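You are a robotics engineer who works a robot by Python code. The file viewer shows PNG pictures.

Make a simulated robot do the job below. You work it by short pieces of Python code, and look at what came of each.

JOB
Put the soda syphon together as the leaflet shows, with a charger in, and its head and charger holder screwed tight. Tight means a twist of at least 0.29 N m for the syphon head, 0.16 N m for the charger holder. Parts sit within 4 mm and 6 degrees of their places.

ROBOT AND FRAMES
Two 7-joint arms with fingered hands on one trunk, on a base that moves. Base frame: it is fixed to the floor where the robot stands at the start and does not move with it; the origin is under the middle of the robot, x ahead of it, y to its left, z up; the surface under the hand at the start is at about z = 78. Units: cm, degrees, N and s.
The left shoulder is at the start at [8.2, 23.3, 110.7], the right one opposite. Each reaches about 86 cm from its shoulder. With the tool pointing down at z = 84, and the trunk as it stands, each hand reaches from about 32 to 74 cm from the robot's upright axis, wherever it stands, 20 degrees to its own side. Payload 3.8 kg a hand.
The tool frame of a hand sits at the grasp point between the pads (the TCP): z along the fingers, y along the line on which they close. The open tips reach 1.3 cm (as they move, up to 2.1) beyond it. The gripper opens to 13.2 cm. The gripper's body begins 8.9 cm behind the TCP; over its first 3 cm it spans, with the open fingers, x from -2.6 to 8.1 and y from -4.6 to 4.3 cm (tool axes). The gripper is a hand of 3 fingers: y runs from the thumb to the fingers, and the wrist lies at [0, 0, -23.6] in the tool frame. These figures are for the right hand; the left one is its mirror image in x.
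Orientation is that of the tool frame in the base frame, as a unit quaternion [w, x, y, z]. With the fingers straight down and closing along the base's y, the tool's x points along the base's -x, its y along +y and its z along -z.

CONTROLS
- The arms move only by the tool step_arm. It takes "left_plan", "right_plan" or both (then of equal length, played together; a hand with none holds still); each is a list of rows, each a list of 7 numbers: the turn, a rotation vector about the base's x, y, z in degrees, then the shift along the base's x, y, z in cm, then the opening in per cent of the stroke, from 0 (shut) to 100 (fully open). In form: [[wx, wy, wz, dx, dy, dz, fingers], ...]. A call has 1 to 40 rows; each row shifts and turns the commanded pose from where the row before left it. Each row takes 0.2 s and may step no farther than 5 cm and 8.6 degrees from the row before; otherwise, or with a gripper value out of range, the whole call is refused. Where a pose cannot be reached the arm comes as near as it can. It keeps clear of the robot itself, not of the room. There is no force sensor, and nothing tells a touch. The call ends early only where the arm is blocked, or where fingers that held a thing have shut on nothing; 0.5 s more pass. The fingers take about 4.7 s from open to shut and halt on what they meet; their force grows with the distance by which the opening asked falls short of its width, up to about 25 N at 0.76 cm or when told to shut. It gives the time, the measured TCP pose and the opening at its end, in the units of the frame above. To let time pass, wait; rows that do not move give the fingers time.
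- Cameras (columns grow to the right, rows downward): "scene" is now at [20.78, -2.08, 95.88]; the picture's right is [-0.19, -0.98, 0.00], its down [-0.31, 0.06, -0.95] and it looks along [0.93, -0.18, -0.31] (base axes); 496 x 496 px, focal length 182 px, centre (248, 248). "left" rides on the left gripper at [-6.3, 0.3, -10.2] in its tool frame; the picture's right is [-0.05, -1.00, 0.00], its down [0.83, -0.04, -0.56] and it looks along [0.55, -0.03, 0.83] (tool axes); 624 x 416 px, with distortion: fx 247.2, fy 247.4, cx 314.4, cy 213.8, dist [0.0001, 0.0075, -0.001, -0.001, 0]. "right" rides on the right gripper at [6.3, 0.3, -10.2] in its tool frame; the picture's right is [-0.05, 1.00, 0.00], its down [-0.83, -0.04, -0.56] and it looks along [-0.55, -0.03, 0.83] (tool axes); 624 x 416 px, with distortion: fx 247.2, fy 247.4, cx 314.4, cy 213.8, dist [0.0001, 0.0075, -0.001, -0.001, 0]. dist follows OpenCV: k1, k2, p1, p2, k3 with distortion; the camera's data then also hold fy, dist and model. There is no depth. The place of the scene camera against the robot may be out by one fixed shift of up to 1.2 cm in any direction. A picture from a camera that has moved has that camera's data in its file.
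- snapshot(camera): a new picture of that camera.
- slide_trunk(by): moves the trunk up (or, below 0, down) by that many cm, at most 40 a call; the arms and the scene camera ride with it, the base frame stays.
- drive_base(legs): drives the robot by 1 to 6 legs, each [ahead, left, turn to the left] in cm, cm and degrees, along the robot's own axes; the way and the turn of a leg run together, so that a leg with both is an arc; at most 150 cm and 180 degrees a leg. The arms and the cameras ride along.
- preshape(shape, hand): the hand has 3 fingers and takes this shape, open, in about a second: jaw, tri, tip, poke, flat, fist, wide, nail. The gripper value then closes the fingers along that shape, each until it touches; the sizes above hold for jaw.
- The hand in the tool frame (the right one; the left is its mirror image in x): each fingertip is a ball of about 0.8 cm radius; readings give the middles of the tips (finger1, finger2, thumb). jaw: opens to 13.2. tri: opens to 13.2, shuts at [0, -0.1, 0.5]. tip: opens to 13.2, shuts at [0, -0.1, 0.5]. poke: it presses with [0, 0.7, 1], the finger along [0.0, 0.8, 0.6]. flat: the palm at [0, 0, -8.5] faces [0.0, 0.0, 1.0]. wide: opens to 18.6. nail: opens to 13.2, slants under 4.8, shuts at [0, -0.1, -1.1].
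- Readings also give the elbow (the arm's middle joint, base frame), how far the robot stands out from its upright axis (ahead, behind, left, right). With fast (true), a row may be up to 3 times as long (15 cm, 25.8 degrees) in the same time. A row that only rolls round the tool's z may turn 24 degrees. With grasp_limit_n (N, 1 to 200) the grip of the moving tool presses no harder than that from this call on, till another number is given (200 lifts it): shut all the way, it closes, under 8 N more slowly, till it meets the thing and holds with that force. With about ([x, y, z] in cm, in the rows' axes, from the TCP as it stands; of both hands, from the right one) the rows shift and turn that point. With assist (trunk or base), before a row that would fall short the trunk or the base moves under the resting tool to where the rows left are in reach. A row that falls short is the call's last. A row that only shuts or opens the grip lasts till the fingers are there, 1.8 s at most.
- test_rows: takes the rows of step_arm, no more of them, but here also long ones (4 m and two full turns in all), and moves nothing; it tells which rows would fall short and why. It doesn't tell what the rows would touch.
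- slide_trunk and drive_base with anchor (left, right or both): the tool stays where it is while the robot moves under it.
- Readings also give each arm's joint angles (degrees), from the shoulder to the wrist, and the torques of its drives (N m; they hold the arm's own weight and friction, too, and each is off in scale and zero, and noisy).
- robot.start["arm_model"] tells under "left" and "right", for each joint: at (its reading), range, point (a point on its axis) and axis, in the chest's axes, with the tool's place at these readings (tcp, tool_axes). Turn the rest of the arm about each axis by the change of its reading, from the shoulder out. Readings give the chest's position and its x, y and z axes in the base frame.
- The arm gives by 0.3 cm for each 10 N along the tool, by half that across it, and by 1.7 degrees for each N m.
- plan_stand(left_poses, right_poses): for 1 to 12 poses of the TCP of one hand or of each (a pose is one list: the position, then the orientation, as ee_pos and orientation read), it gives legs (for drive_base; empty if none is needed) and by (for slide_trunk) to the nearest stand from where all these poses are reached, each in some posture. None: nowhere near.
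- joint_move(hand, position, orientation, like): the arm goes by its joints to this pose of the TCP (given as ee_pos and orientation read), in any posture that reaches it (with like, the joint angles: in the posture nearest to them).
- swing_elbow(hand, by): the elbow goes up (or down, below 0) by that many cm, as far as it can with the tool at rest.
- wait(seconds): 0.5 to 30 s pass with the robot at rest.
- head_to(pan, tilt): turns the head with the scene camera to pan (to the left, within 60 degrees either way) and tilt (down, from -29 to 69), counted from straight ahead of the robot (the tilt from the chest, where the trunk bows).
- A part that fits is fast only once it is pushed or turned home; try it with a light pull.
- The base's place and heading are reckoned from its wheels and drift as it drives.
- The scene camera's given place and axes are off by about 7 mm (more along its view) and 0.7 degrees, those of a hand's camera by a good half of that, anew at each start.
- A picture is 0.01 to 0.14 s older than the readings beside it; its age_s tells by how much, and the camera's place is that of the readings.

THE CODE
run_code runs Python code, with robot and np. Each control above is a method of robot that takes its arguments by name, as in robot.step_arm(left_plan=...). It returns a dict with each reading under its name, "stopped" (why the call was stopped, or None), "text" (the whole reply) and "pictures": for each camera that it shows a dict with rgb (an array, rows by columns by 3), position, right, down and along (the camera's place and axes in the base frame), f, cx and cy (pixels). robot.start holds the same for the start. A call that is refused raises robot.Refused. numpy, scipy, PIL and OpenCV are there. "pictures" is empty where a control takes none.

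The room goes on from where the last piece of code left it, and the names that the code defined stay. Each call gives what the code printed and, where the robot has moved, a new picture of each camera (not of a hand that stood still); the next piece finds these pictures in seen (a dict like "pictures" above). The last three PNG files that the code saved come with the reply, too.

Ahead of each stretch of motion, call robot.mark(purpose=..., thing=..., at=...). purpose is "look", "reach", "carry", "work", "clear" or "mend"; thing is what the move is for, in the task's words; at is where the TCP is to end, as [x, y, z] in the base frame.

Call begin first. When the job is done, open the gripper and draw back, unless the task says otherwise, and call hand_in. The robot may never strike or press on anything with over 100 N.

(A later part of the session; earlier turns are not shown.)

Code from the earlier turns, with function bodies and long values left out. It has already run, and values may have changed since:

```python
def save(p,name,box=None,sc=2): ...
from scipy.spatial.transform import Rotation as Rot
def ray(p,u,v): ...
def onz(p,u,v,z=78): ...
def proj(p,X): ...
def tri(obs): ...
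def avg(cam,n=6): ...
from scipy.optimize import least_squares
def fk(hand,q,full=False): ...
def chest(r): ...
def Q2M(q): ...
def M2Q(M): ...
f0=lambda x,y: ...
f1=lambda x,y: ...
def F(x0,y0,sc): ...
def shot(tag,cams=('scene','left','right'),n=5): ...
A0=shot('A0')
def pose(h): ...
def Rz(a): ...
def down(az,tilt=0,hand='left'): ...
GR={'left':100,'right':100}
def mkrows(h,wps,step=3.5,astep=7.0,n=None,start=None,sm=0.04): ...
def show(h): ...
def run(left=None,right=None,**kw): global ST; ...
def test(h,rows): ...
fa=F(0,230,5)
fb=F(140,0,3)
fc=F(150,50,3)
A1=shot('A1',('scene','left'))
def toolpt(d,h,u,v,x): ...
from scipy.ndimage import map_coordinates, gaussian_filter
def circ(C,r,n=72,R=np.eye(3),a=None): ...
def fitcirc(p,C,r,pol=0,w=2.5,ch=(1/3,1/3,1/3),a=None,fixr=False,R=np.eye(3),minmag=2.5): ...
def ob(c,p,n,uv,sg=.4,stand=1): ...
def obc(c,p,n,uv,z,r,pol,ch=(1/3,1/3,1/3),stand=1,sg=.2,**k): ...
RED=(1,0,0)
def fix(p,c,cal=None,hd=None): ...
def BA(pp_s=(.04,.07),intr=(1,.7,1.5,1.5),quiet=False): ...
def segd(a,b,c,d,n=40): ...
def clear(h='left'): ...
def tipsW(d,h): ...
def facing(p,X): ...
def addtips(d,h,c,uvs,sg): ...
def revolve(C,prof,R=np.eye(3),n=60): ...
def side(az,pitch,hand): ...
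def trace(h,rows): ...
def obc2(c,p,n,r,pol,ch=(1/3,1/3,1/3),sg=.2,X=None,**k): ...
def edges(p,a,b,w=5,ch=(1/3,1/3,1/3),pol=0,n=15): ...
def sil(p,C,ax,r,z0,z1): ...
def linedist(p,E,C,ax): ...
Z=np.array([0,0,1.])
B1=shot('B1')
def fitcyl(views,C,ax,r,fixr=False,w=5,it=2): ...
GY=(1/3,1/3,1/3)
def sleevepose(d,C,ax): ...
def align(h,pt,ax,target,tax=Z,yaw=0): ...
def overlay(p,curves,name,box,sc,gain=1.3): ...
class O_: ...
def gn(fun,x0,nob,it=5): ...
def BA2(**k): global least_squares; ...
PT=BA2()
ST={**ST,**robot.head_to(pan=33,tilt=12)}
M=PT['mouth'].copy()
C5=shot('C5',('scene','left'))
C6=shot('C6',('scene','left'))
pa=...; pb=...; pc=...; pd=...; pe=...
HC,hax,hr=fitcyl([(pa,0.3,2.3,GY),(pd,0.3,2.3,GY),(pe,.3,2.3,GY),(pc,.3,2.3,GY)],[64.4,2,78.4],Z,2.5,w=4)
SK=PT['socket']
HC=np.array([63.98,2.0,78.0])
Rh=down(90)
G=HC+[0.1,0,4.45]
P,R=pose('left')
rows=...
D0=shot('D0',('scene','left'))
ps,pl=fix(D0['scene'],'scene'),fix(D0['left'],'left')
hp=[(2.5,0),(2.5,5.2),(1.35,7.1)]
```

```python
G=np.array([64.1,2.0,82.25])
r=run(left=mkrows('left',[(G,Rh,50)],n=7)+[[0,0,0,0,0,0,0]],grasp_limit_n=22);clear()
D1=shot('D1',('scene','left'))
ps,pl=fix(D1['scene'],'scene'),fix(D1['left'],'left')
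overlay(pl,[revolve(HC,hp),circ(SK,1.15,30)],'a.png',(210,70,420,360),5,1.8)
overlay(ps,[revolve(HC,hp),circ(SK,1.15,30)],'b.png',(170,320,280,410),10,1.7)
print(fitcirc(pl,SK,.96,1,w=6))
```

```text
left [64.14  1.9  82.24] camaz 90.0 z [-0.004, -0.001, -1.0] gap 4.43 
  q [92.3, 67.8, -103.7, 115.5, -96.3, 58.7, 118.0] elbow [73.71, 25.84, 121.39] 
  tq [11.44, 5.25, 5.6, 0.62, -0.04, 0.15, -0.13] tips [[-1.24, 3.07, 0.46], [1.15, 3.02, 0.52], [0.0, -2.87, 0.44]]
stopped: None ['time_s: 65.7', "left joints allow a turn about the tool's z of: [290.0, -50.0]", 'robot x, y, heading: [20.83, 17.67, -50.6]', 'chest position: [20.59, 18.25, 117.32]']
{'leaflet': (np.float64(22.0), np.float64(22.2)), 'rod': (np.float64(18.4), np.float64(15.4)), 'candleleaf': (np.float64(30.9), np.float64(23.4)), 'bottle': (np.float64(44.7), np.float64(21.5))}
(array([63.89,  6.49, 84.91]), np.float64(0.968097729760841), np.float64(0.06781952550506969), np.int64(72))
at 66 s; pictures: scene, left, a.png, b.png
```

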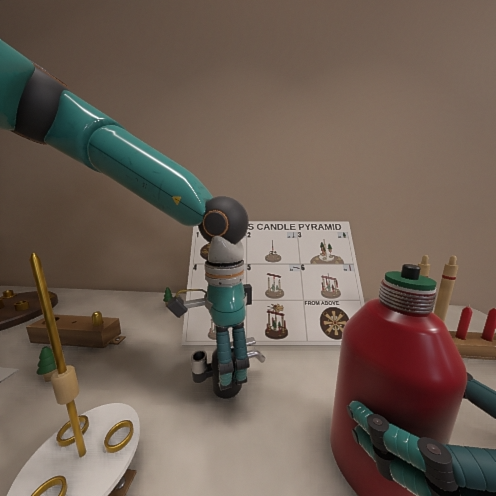

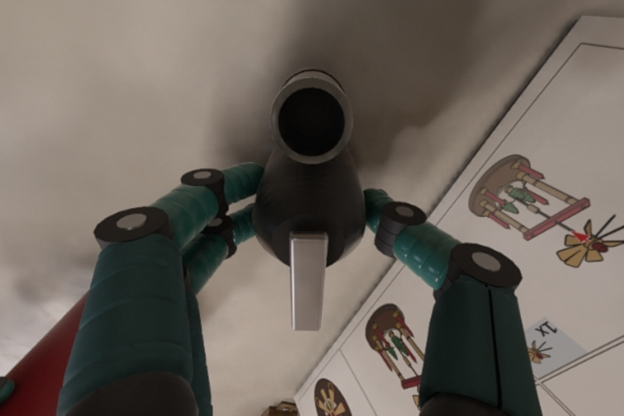

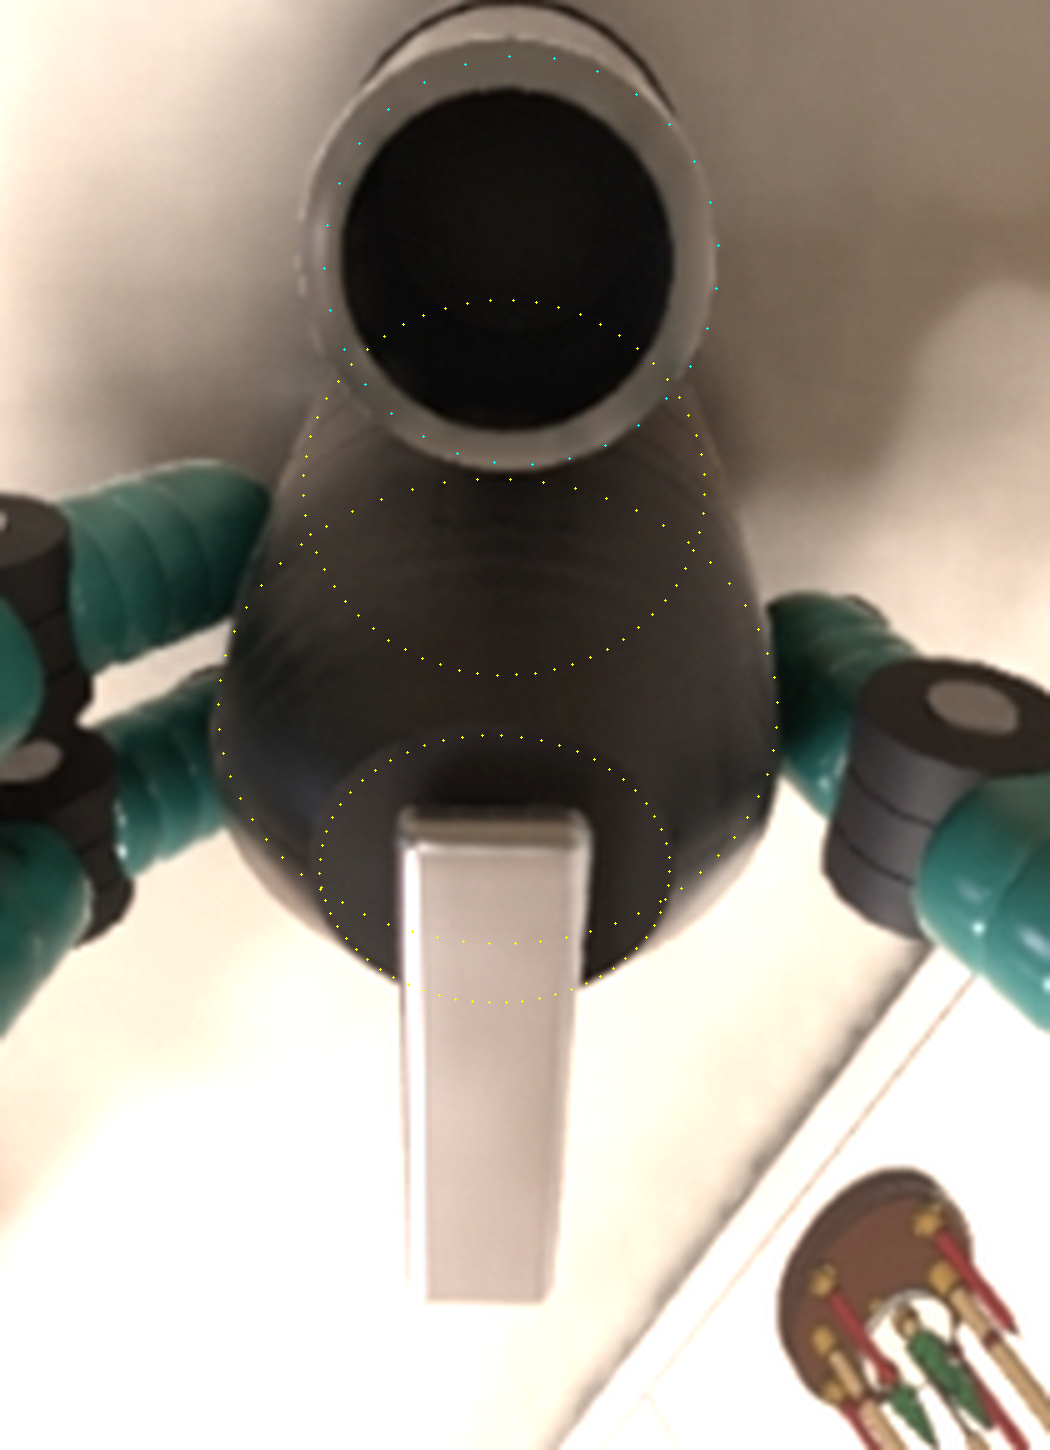

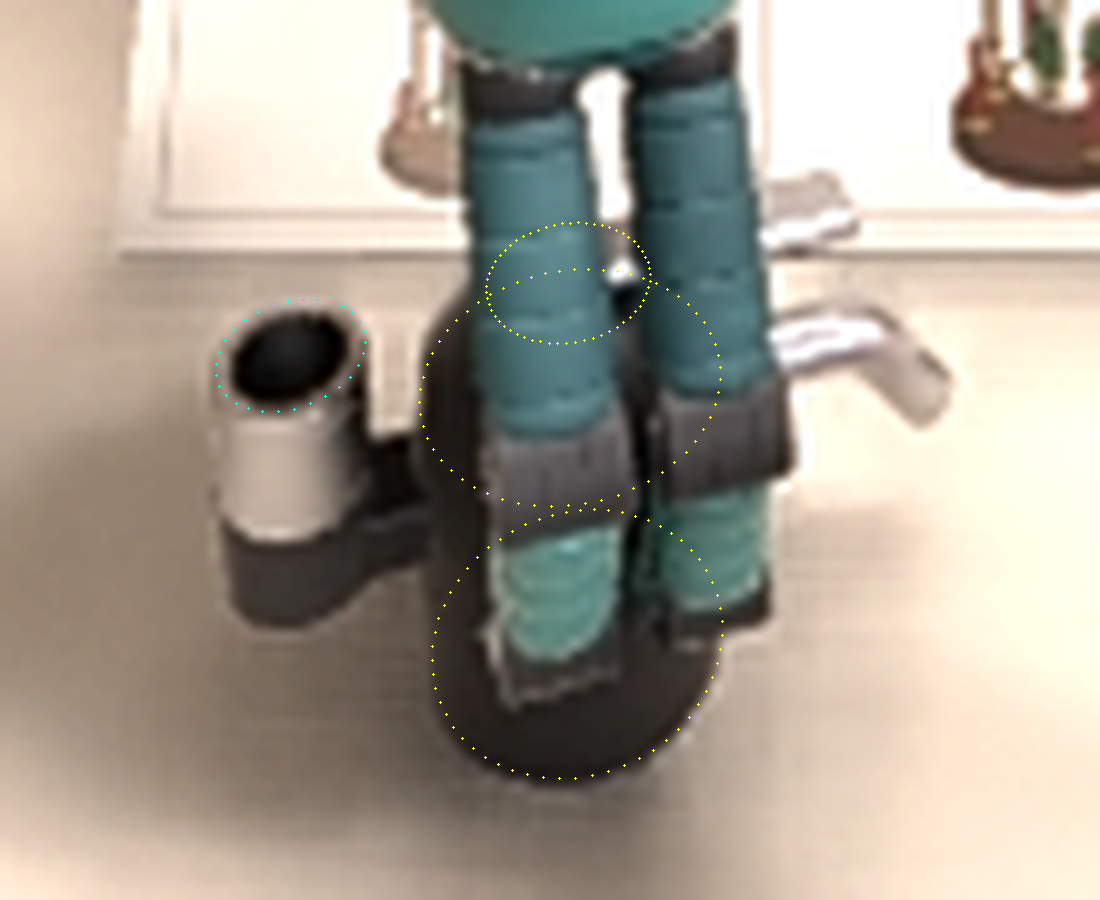

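```python
robot.mark(purpose="carry",thing="syphon head",at=list(M+[0,0,3.3]))
P,R=pose('left');R2=down(122);off=np.array([-.08,.2,0])
Tg=np.array([M[0],M[1],107.1])-R2@off
rows=mkrows('left',[(P+[0,0,14],None,0),([59,-3,108],down(105),0),([52,-10,110],down(118),0),(Tg+[0,0,1.5],R2,0),(Tg,R2,0)],step=2.6,sm=.04)
test('left',rows)
r=run(left=rows);clear()
D2=shot('D2',('scene','left'))
ps,pl=fix(D2['scene'],'scene'),fix(D2['left'],'left');P,R=pose('left')
HB=P+R@[-.08,.2,4.25]
overlay(pl,[revolve(HB,hp),circ(HB+R@[-4.47,0,-6.9],.96,30),revolve([*M[:2],0],[(4.92,93.3),(4.92,79)])],'a.png',(210,50,420,300),5,1.8)
overlay(ps,[revolve(HB,hp),circ(HB+R@[-4.47,0,-6.9],1.2,30),circ(M,1.98)],'b.png',(340,150,496,340),7,1.7)
```

```text
21 rows; every row is in reach
left fingertips at the last pose, as now bent (base frame): [[46.0, -13.7, 106.6], [47.3, -15.6, 106.6], [51.7, -11.5, 106.7]]
left [ 49.42 -12.98 107.2 ] camaz 122.3 z [0.003, 0.001, -1.0] gap 4.41 
  q [124.1, 44.5, -92.0, 98.6, -62.8, 79.5, 157.7] elbow [64.13, 12.49, 134.99] 
  tq [13.29, 6.19, 5.98, -2.21, -0.02, 0.0, -0.11] tips [[-1.24, 3.07, 0.46], [1.15, 3.02, 0.52], [0.0, -2.87, 0.44]]
stopped: None ['time_s: 70.2', "left joints allow a turn about the tool's z of: [330.0, -50.0]", 'robot x, y, heading: [20.83, 17.67, -50.6]', 'chest position: [20.53, 18.31, 117.41]']
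{'leaflet': (np.float64(36.0), np.float64(42.0)), 'rod': (np.float64(22.9), np.float64(32.1)), 'candleleaf': (np.float64(40.3), np.float64(40.3)), 'bottle': (np.float64(41.6), np.float64(27.2))}
at 70 s; pictures: scene, left, a.png, b.png
```

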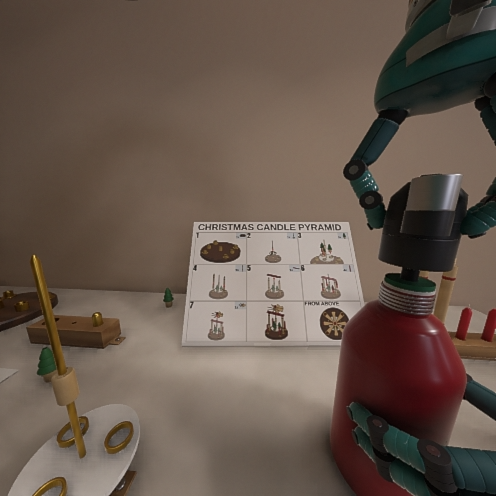

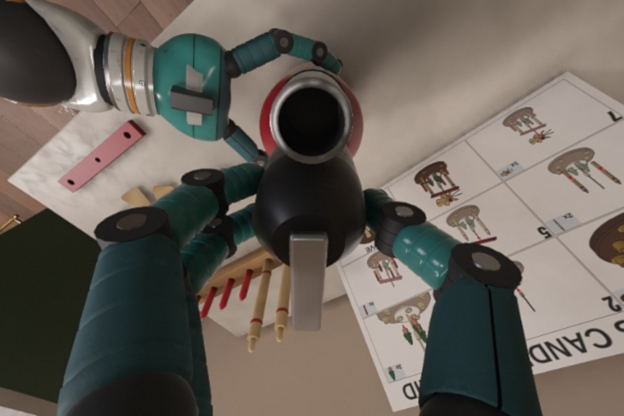

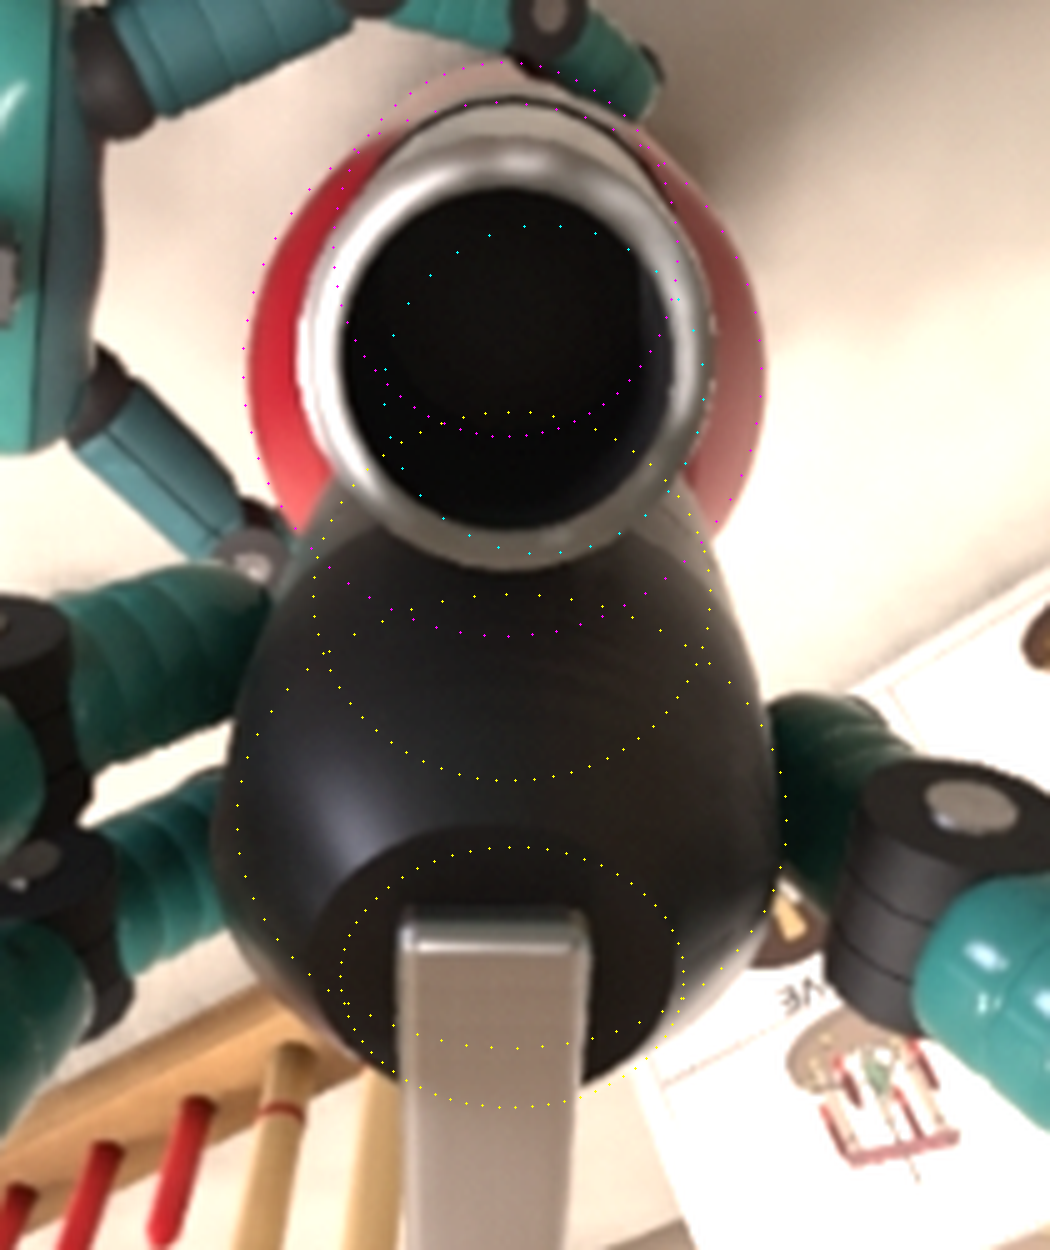

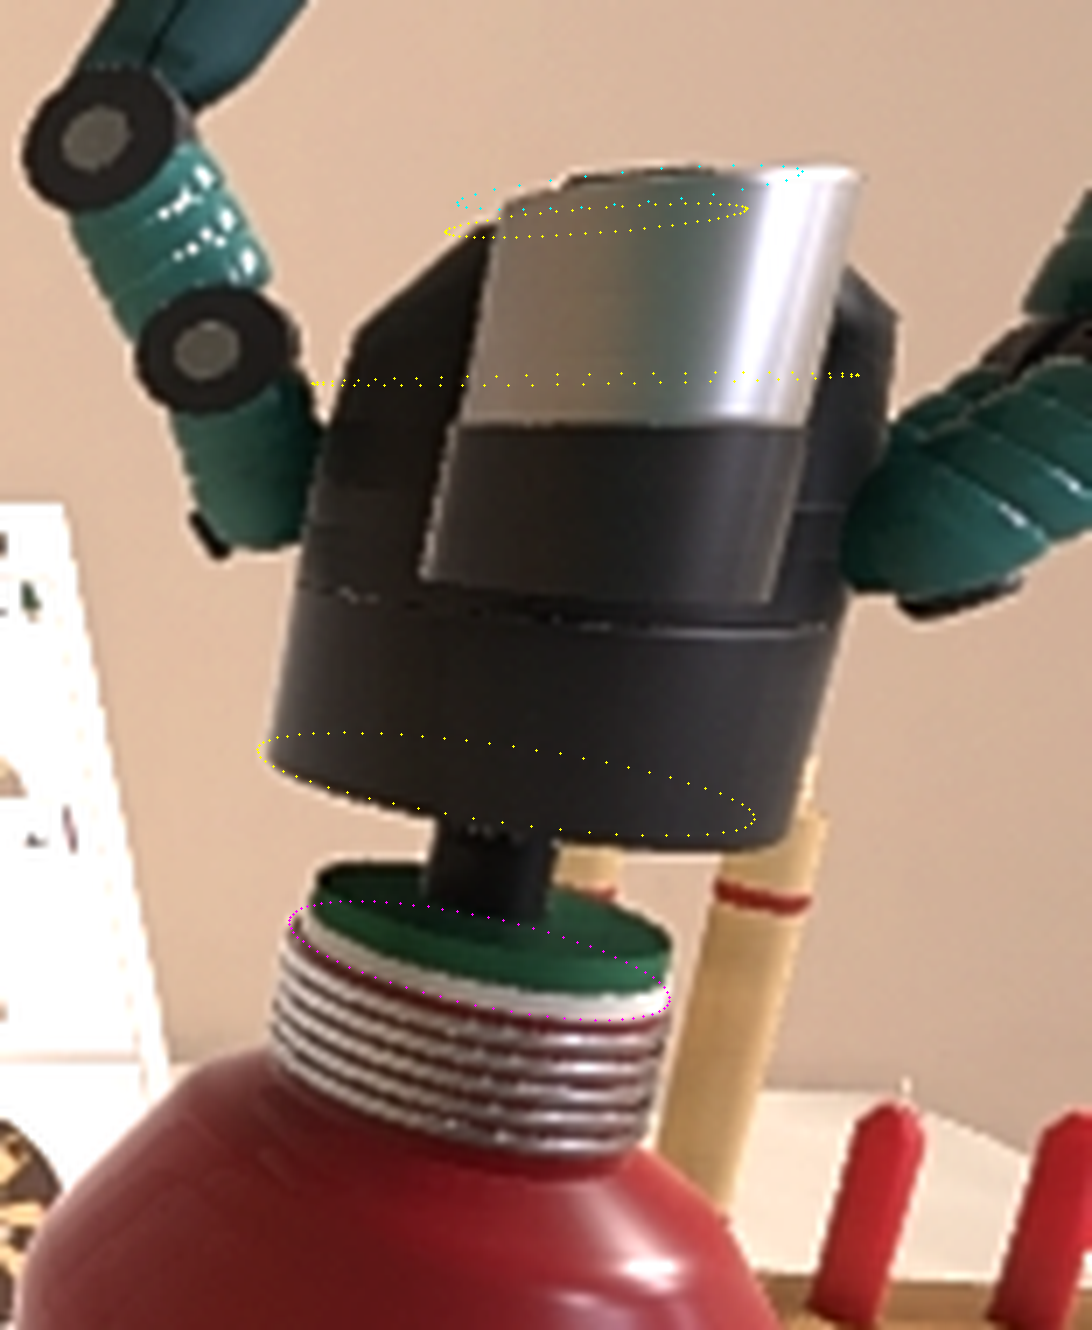

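```python
def lateral(p,C,r,z0,z1,ch=GY,w=6,ax=Z):
    """sideways offset (cm, toward picture right), lean (deg) and apparent radius of an upright cylinder near C"""
    C=np.array(C,float);v=C-p['position'];v[2]=0;v/=np.linalg.norm(v);s_=np.cross(v,Z);x=np.array([0,0,r]);zm=(z0+z1)/2
    for k in range(2):
        f=lambda x:(C+s_*(x[0]-x[1]*zm),(Z+s_*x[1])/np.hypot(1,x[1]))
        E=np.vstack([edges(p,*proj(p,e),w=w if k==0 else 2,ch=ch,n=25) for e in sil(p,*f(x),x[2],z0,z1)])
        o=least_squares(lambda x:linedist(p,E,*f(x))-x[2],x+1e-3,loss='soft_l1',f_scale=.02);x=o.x
    print('  lat %.3f (z=%.1f) lean %.2f r %.3f res %.3f'%(x[0],C[2]+zm,np.degrees(x[1]),x[2],np.median(abs(o.fun))),'dir',s_[:2]);return x,s_
print('head');lateral(ps,[*M[:2],102.9],2.55,.4,2.5)
print('bottle');lateral(ps,[*M[:2],90],4.92,0,3,ch=(1,-1,0))
print('neck');lateral(ps,[*M[:2],98.7],2.03,0,1.5,w=3)
k=F(340,150,7)
for n,a_,b_,z in(('shoulder',(354,333),(897,318),108.6),('ring',(298,583),(838,622),105),('bottom',(268,752),(790,825),102.9),('flange',(298,900),(673,978),100.7),('thread',(272,1015),(648,1090),99)):
    v=M-ps['position'];v[2]=0;v/=np.linalg.norm(v);s_=np.cross(v,Z);o=[]
    for uv in(a_,b_):
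        d=ray(ps,*k(*uv));nn=np.cross(d,Z);nn/=np.linalg.norm(nn);o.append(-nn@(M-ps['position']))
    print(n,'mid %.3f r %.3f'%((o[0]+o[1])/2,(o[1]-o[0])/2))
for d in(D1,D2):
    pl=fix(d['left'],'left');P=np.array(d['st']['left_ee_pos']);R=Q2M(d['st']['left_orientation'])
    c=fitcirc(pl,P+R@[-4.6,.25,-2.67],.96,1,w=8,R=R);t=fitcirc(pl,P+R@[-.1,.3,-2.9],1.4,1,w=5,R=R,a=np.arange(130,230,4),minmag=.5);print(R.T@(c[0]-P),c[1:],R.T@(t[0]-P),t[1:],R.T@(d['left']['position']-P))
for d in (C6,):print(fitcirc(fix(d['left'],'left'),M+[0,0,.7],1.83,0,ch=(1,-1,0),w=4,a=np.arange(130,300,4)),fitcirc(fix(d['left'],'left'),[*M[:2],93.3],4.92,-1,ch=(1,-1,0),w=4,a=np.r_[-70:-30:3,100:140:3]))
print(fitcirc(pl,[*M[:2],93.3],4.92,-1,ch=(1,-1,0),w=4,a=np.r_[20:70:3,175:225:3]))
```

```text
head
  lat 0.063 (z=104.4) lean 0.44 r 2.574 res 0.004 dir [-0.87 -0.5 ]
bottle
  lat 0.030 (z=91.5) lean 0.65 r 4.872 res 0.016 dir [-0.87 -0.5 ]
neck
  lat 0.044 (z=99.5) lean 0.60 r 2.009 res 0.034 dir [-0.87 -0.5 ]
shoulder mid 0.106 r 2.403
ring mid 0.061 r 2.552
bottom mid 0.041 r 2.580
flange mid 0.023 r 1.944
thread mid -0.019 r 1.991
[-4.58  0.27 -2.67] (np.float64(0.9686552267113813), np.float64(0.07114439736591407), np.int64(72)) [ 0.37  0.04 -2.9 ] (np.float64(1.7294152408076524), np.float64(0.17793865374239465), np.int64(11)) [ -6.26   0.24 -10.08]
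[-4.72  0.43 -2.67] (np.float64(0.9877863015993196), np.float64(0.20819753281198422), np.int64(65)) [-0.27  0.36 -2.9 ] (np.float64(1.3814308874805277), np.float64(0.09287036524707207), np.int64(22)) [ -6.42   0.4  -10.16]
(array([ 48.82, -13.17, 101.15]), np.float64(1.8341248855532069), np.float64(0.12178705417054443), np.int64(38)) (array([ 48.78, -13.29,  93.3 ]), np.float64(5.004259533288608), np.float64(0.12823544152757704), np.int64(27))
(array([ 49.21, -13.13,  93.3 ]), np.float64(4.925339558596797), np.float64(0.06284893620827449), np.int64(34))
at 70 s; pictures: none, as the robot has not moved
```

```python
robot.mark(purpose="look",thing="syphon head",at=ST['left_ee_pos'])
ST={**ST,**robot.head_to(pan=-20,tilt=12)};show('left')
D3=shot('D3',('scene','left'));print(D3['left']['position'],D2['left']['position'])
ps=fix(D3['scene'],'scene')
print('head');lateral(ps,[*M[:2],102.9],2.55,.4,2.2)
print('bottle');lateral(ps,[*M[:2],90],4.92,0.5,3,ch=(1,-1,0))
print('neck');lateral(ps,[*M[:2],98.7],2.03,0,1.5,w=3)
for d in(D2,D3):
    p=fix(d['scene'],'scene');print('stub');lateral(p,[*M[:2],101.5],.62,0,.4,w=3)
overlay(ps,[circ([*M[:2],102.9],2.55),circ(M,1.98)],'a.png',(20,150,220,350),6,1.6)
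cp,cR=chest(ST);print(cp+cR@fk('left',ST['left_joint angles'])[0])
```

```text
left [ 49.38 -13.03 107.19] camaz 122.3 z [0.002, -0.001, -1.0] gap 4.41 
  q [124.1, 44.5, -92.0, 98.5, -62.8, 79.4, 157.7] elbow [64.13, 12.49, 134.99] 
  tq [13.51, 5.89, 5.29, -2.45, 0.02, 0.05, -0.08] tips [[-1.24, 3.07, 0.46], [1.15, 3.02, 0.52], [0.0, -2.87, 0.44]]
[ 45.6   -7.81 117.34] [ 45.63  -7.77 117.35]
head
  lat 0.046 (z=104.2) lean 0.86 r 2.584 res 0.009 dir [-0.58 -0.82]
bottle
  lat -0.030 (z=91.8) lean 0.51 r 4.881 res 0.013 dir [-0.58 -0.82]
neck
  lat -0.027 (z=99.5) lean -0.09 r 2.017 res 0.007 dir [-0.58 -0.82]
stub
  lat 0.065 (z=101.7) lean 1.69 r 0.626 res 0.006 dir [-0.87 -0.5 ]
stub
  lat 0.031 (z=101.7) lean -5.93 r 0.618 res 0.011 dir [-0.58 -0.82]
[ 49.18 -13.09 107.03]
at 72 s; pictures: scene, a.png
```

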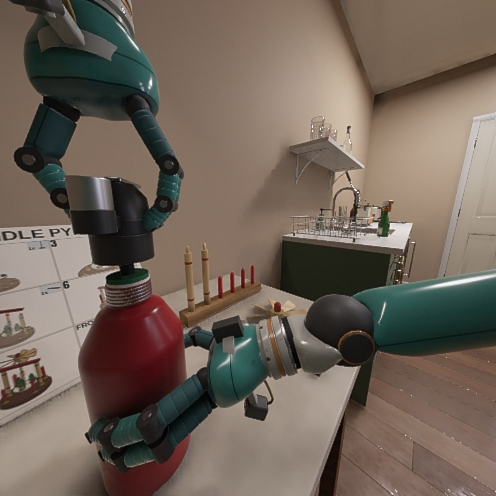

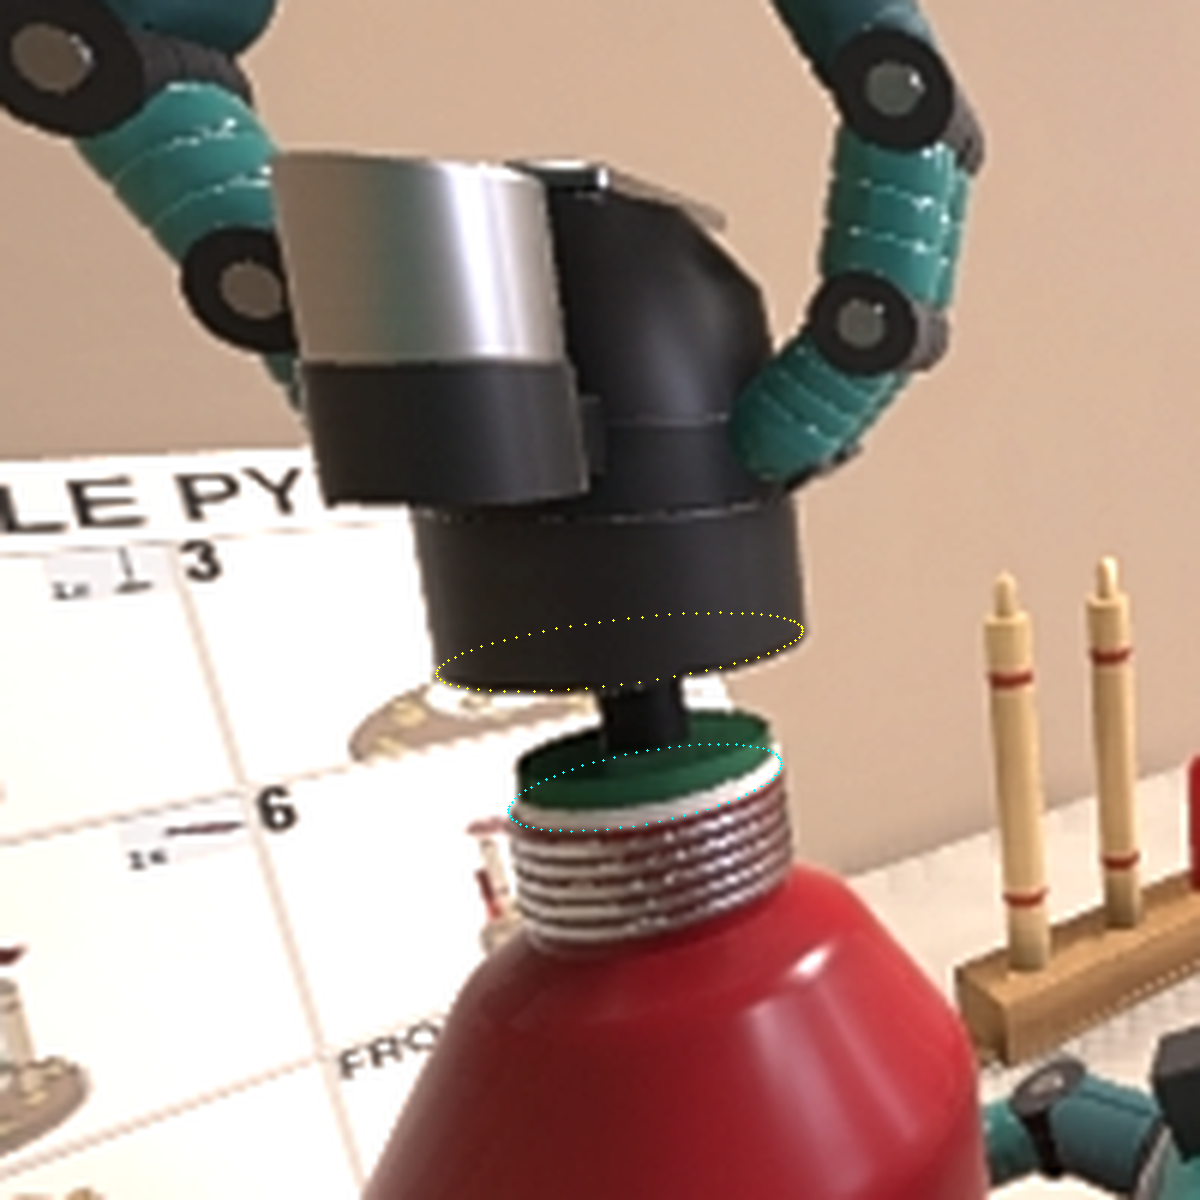

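```python
def jac(h,st):
    cp,cR=chest(st);q=np.array(st[h+'_joint angles']);P,R=fk(h,q);J=[]
    for i in range(7):
        P2,R2=fk(h,q+np.eye(7)[i]*.01);J.append(np.r_[cR@(P2-P)/100,cR@Rot.from_matrix(R2@R.T).as_rotvec()]/np.radians(.01))
    return np.array(J)
def force(h,base):
    J=jac(h,ST)[:6,:3];w=1/np.array([.5,.5,.35,.35,.07,.08]);d=(np.array(ST[h+'_joint torques'])-base)[:6]
    return -np.linalg.lstsq(J*w[:,None],d*w,rcond=None)[0]
def edgez(p,C,r,z,w=.5,ch=GY,span=35,pol=1):
    g=gaussian_filter(p['rgb'].astype(float)@np.array(ch),.4);az=np.arctan2(*(p['position']-C)[1::-1]);a=az+np.radians(np.linspace(-span,span,25));zs=np.arange(z-w,z+w,.01)
    prof=np.array([map_coordinates(g,proj(p,circ([C[0],C[1],zz],r,a=a)).T[::-1],order=1).mean() for zz in zs]);d=(prof[:-10]-prof[10:])*pol
    return zs[5:-5][d.argmax()],d.max()
print(edgez(ps,M,2.55,102.9))
robot.mark(purpose="carry",thing="syphon head",at=list(M+[0,0,3.3]))
CZ=107.17
r=run(left=[[0,0,0,0,.04,-.4,0]]+[[0,0,0,0,0,-d,0] for d in(.6,.5,.4,.3,.3)]);CZ-=2.5
TB=np.array([13.3,5.6,5.7,-1.5,0,.06,-.1]);print('F',force('left',TB),'cmd z',CZ)
D4=shot('D4',('scene',));ps=fix(D4['scene'],'scene');print(edgez(ps,M,2.55,CZ-4.3,ch=RED))
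overlay(ps,[circ([*M[:2],CZ-4.3],2.55)],'a.png',(40,170,200,350),6,1.6)
```

```text
(np.float64(102.82000000000022), np.float64(48.73842136182435))
left [ 49.22 -13.1  104.66] camaz 122.3 z [0.002, -0.001, -1.0] gap 4.41 
  q [122.1, 44.0, -93.2, 100.0, -65.0, 76.9, 158.8] elbow [64.53, 12.27, 133.91] 
  tq [13.52, 5.32, 5.49, -2.48, -0.03, 0.12, -0.16] tips [[-1.24, 3.07, 0.46], [1.15, 3.02, 0.52], [-0.02, -3.04, 0.36]]
stopped: None ['time_s: 73.3', "left joints allow a turn about the tool's z of: [330.0, -50.0]", 'robot x, y, heading: [20.83, 17.67, -50.6]', 'chest position: [20.52, 18.32, 117.41]']
F [-0.36  0.03 -0.48] cmd z 104.67
(np.float64(100.14000000000014), np.float64(21.674657280605217))
at 73 s; pictures: scene, left, a.png
```

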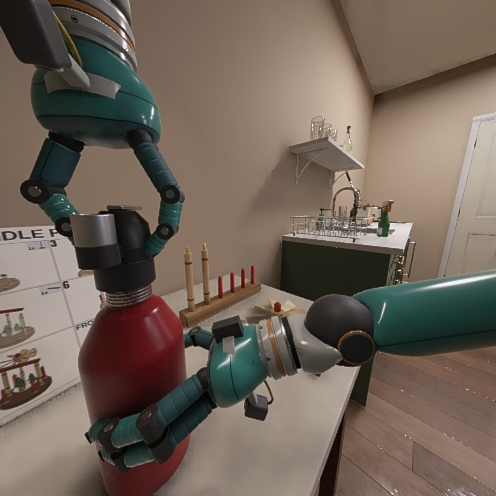

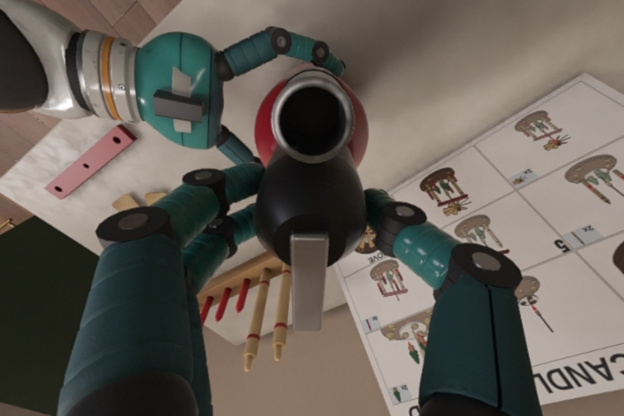

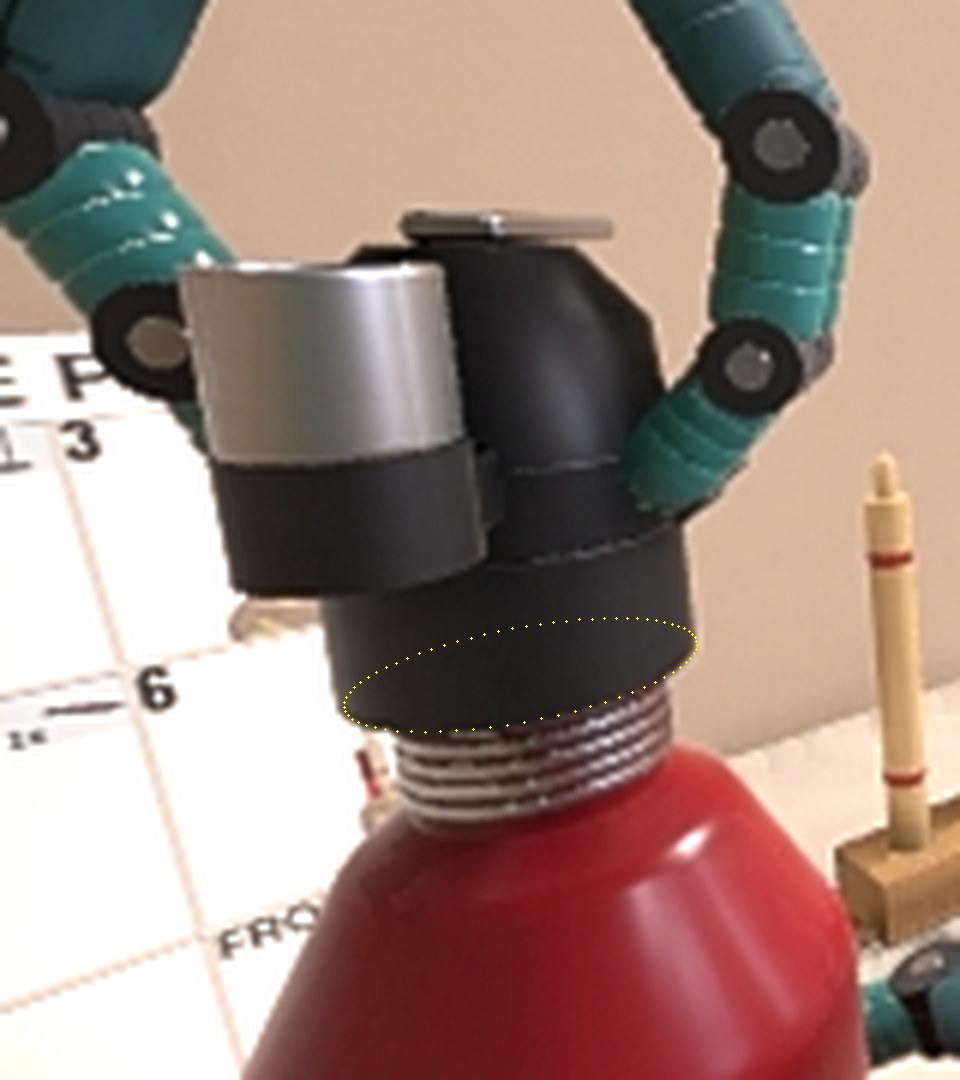

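```python
def q_(left=None,right=None,**kw):
    global ST
    a={}
    if left is not None:a['left_plan']=left;GR['left']=left[-1][6]
    if right is not None:a['right_plan']=right;GR['right']=right[-1][6]
    r=robot.step_arm(**a,**kw);ST={**ST,**r}
    if r['stopped']:print('STOP',r['stopped'])
    return r
SKC=M+4.47*np.array([np.cos(np.radians(123)),np.sin(np.radians(123)),0])
z0=edgez(ps,SKC,1.22,104.95,pol=-1)[0];print(z0);zc=CZ
for i in range(7):
    r=q_(left=[[0,0,0,0,0,-.25,0]]);CZ-=.25
    p=fix(r['pictures']['scene'] if 'scene' in r['pictures'] else avg('scene',1),'scene');z=edgez(p,SKC,1.22,z0+CZ-zc+.1,pol=-1)[0];f=force('left',TB);lag=z-(z0+CZ-zc)
    print(round(CZ,2),ST['left_ee_pos'],'lag %.2f'%lag,f,ST['left_joint torques'])
    if lag>.12 or f[2]>5 or r['stopped']:break
D5=shot('D5',('scene','left'));ps=fix(D5['scene'],'scene')
overlay(ps,[circ([*M[:2],CZ-4.35],2.55)],'a.png',(40,170,200,350),6,1.6)
```

```text
105.10000000000034
104.42 [49.25, -12.92, 104.38] lag -0.01 [ 0.08  0.09 -0.09] [13.79, 4.57, 5.56, -1.99, 0.01, 0.06, -0.07]
104.17 [49.45, -13.13, 104.2] lag -0.03 [ 0.61 -1.63 -0.04] [13.15, 4.6, 5.52, -1.65, 0.36, 0.31, -0.1]
103.92 [49.34, -13.04, 103.95] lag 0.12 [ 0.71 -2.35  1.24] [12.19, 4.88, 5.33, -0.84, 0.46, 0.42, -0.13]
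at 75 s; pictures: scene, left, a.png
```

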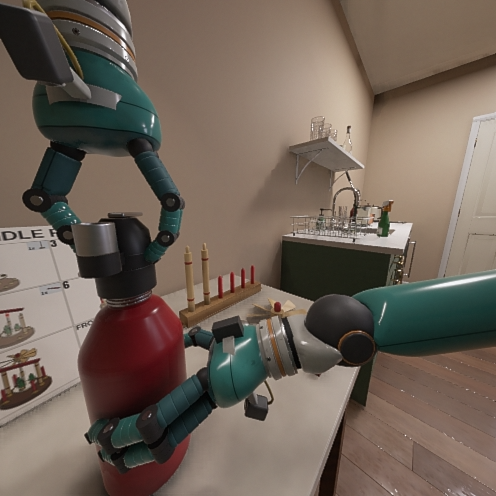

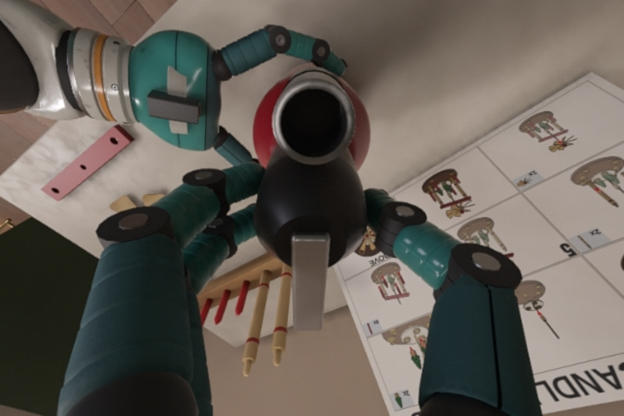

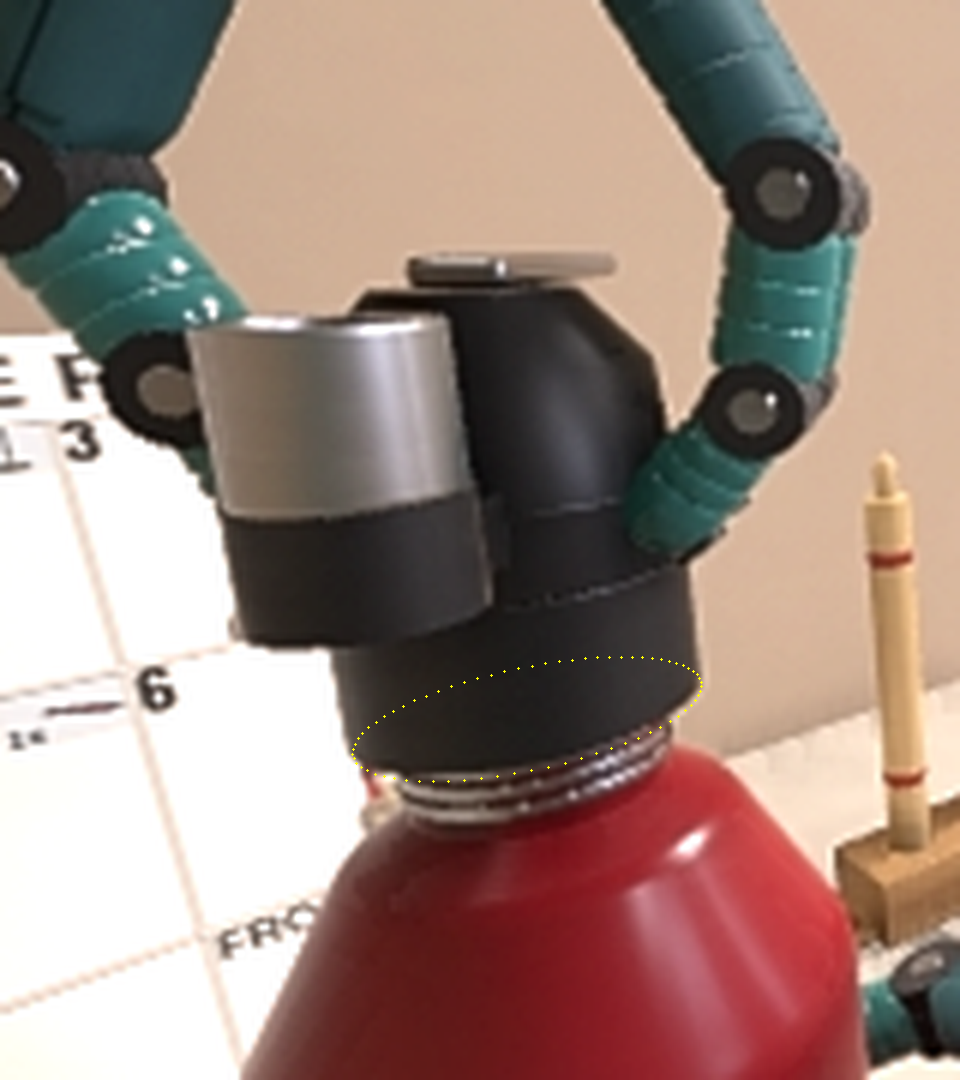

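```python
robot.mark(purpose="work",thing="syphon head",at=[49.3,-13.05,103.2])
OFF=np.array([-.1,.26,0])
def headstate(r):
    p=fix(r['pictures']['scene'] if 'scene' in r['pictures'] else avg('scene',2),'scene');P,R=pose('left');c=-R[:,0]
    print('az %.1f cz %.2f'%(np.degrees(np.arctan2(c[1],c[0])),CZ),P,'bottom %.2f'%edgez(p,M,2.55,CZ-4.25,w=.3,ch=RED,span=25)[0],'F',force('left',TB),'t7',ST['left_joint torques'][6],'j7',ST['left_joint angles'][6],'gap',ST['left_finger_gap'],'rt',ST['right_joint torques'][4:]);return p
def turn(h,ang,dz,dxy=(0,0),per=8.5,**kw):
    n=int(np.ceil(abs(ang)/per));P,R=pose(h)
    return q_(**{h:[[0,0,ang/n,dxy[0]/n,dxy[1]/n,dz/n,GR[h]]]*n},about=[float(x) for x in R@OFF],**kw)
headstate({'pictures':{}})
r=turn('left',-25,-.13,(.01,-.04),grasp_limit_n=15);CZ-=.13;headstate(r)
if ST['left_joint torques'][6]>-.3:
    r=turn('left',-34,-.04);CZ-=.04;headstate(r)
D6=shot('D6',('scene','left'));ps=fix(D6['scene'],'scene')
overlay(ps,[circ([*M[:2],CZ-4.35],2.55)],'a.png',(20,170,220,350),6,1.6)
```

```text
az 122.4 cz 103.92 [ 49.34 -13.04 103.95] bottom 99.68 F [ 0.71 -2.35  1.24] t7 -0.13 j7 159.2 gap 4.38 rt [0.03, 0.86, 0.03]
az 97.2 cz 103.79 [ 49.3  -13.23 104.01] bottom 99.68 F [ 0.06 -2.27  2.63] t7 -0.17 j7 134.9 gap 4.37 rt [0.07, 0.73, -0.02]
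az 62.9 cz 103.75 [ 49.15 -13.33 103.98] bottom 99.44 F [-1.15 -1.12  3.09] t7 -0.18 j7 101.8 gap 4.37 rt [0.1, 0.91, -0.08]
at 77 s; pictures: scene, left, a.png
```

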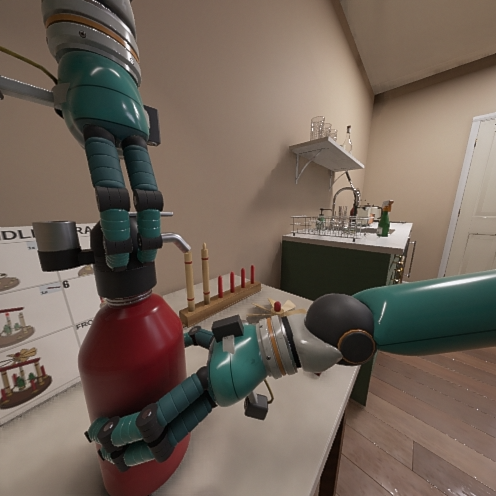

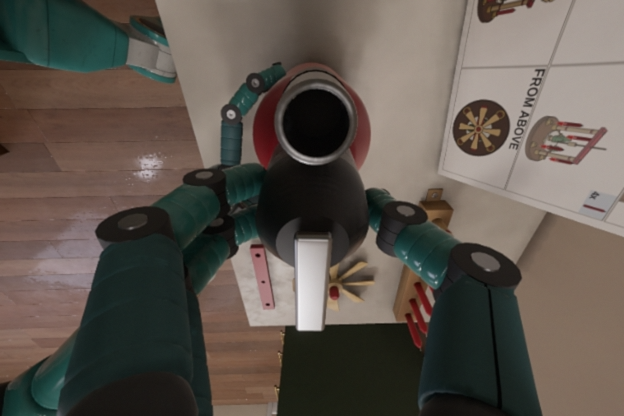

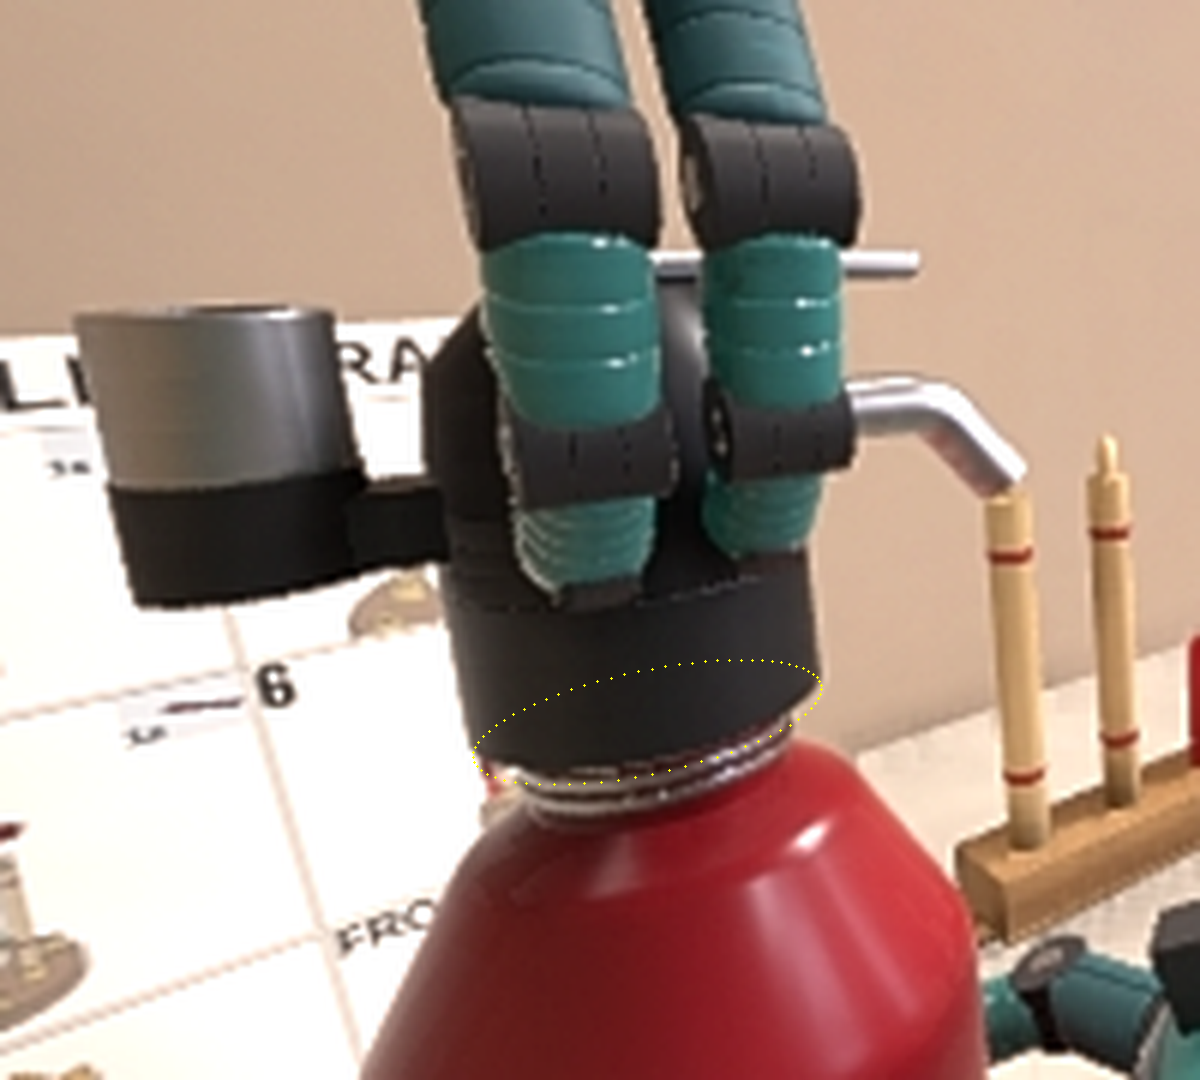

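```python
OFF=np.array([-.14,.26,0])
def headstate(r):
    P,R=pose('left');c=-R[:,0]
    print('az %.1f cz %.2f'%(np.degrees(np.arctan2(c[1],c[0])),CZ),P,'F',force('left',TB),'t7',ST['left_joint torques'][6],'j7',ST['left_joint angles'][6],'gap',ST['left_finger_gap'],'rt',ST['right_joint torques'][4:])
ims=[]
for i in range(3):
    r=turn('left',-42,-.05);CZ-=.05;headstate(r);ims.append(avg('scene',3))
    if ST['left_joint torques'][6]<-.35 or r['stopped']:break
def strip(ims,box,sc,name,gain=1.6):
    a=np.hstack([p['rgb'][box[1]:box[3],box[0]:box[2]] for p in ims]);save(np.clip(a*gain,0,255).astype(np.uint8),name,None,sc)
strip([D6['scene']]+ims,(85,200,170,330),5,'a.png')
```

```text
az 21.2 cz 103.70 [ 48.86 -13.26 103.88] F [1.09 0.26 3.08] t7 -0.23 j7 61.3 gap 4.37 rt [0.14, 1.22, -0.08]
az -20.9 cz 103.65 [ 48.77 -13.18 103.85] F [1.83 0.58 2.86] t7 -0.15 j7 20.3 gap 4.35 rt [0.1, 1.2, -0.01]
az -62.9 cz 103.60 [ 48.66 -13.12 103.8 ] F [ 2.78 -0.12  3.91] t7 -0.17 j7 -20.7 gap 4.3 rt [0.11, 1.23, -0.03]
at 81 s; pictures: scene, left, a.png
```

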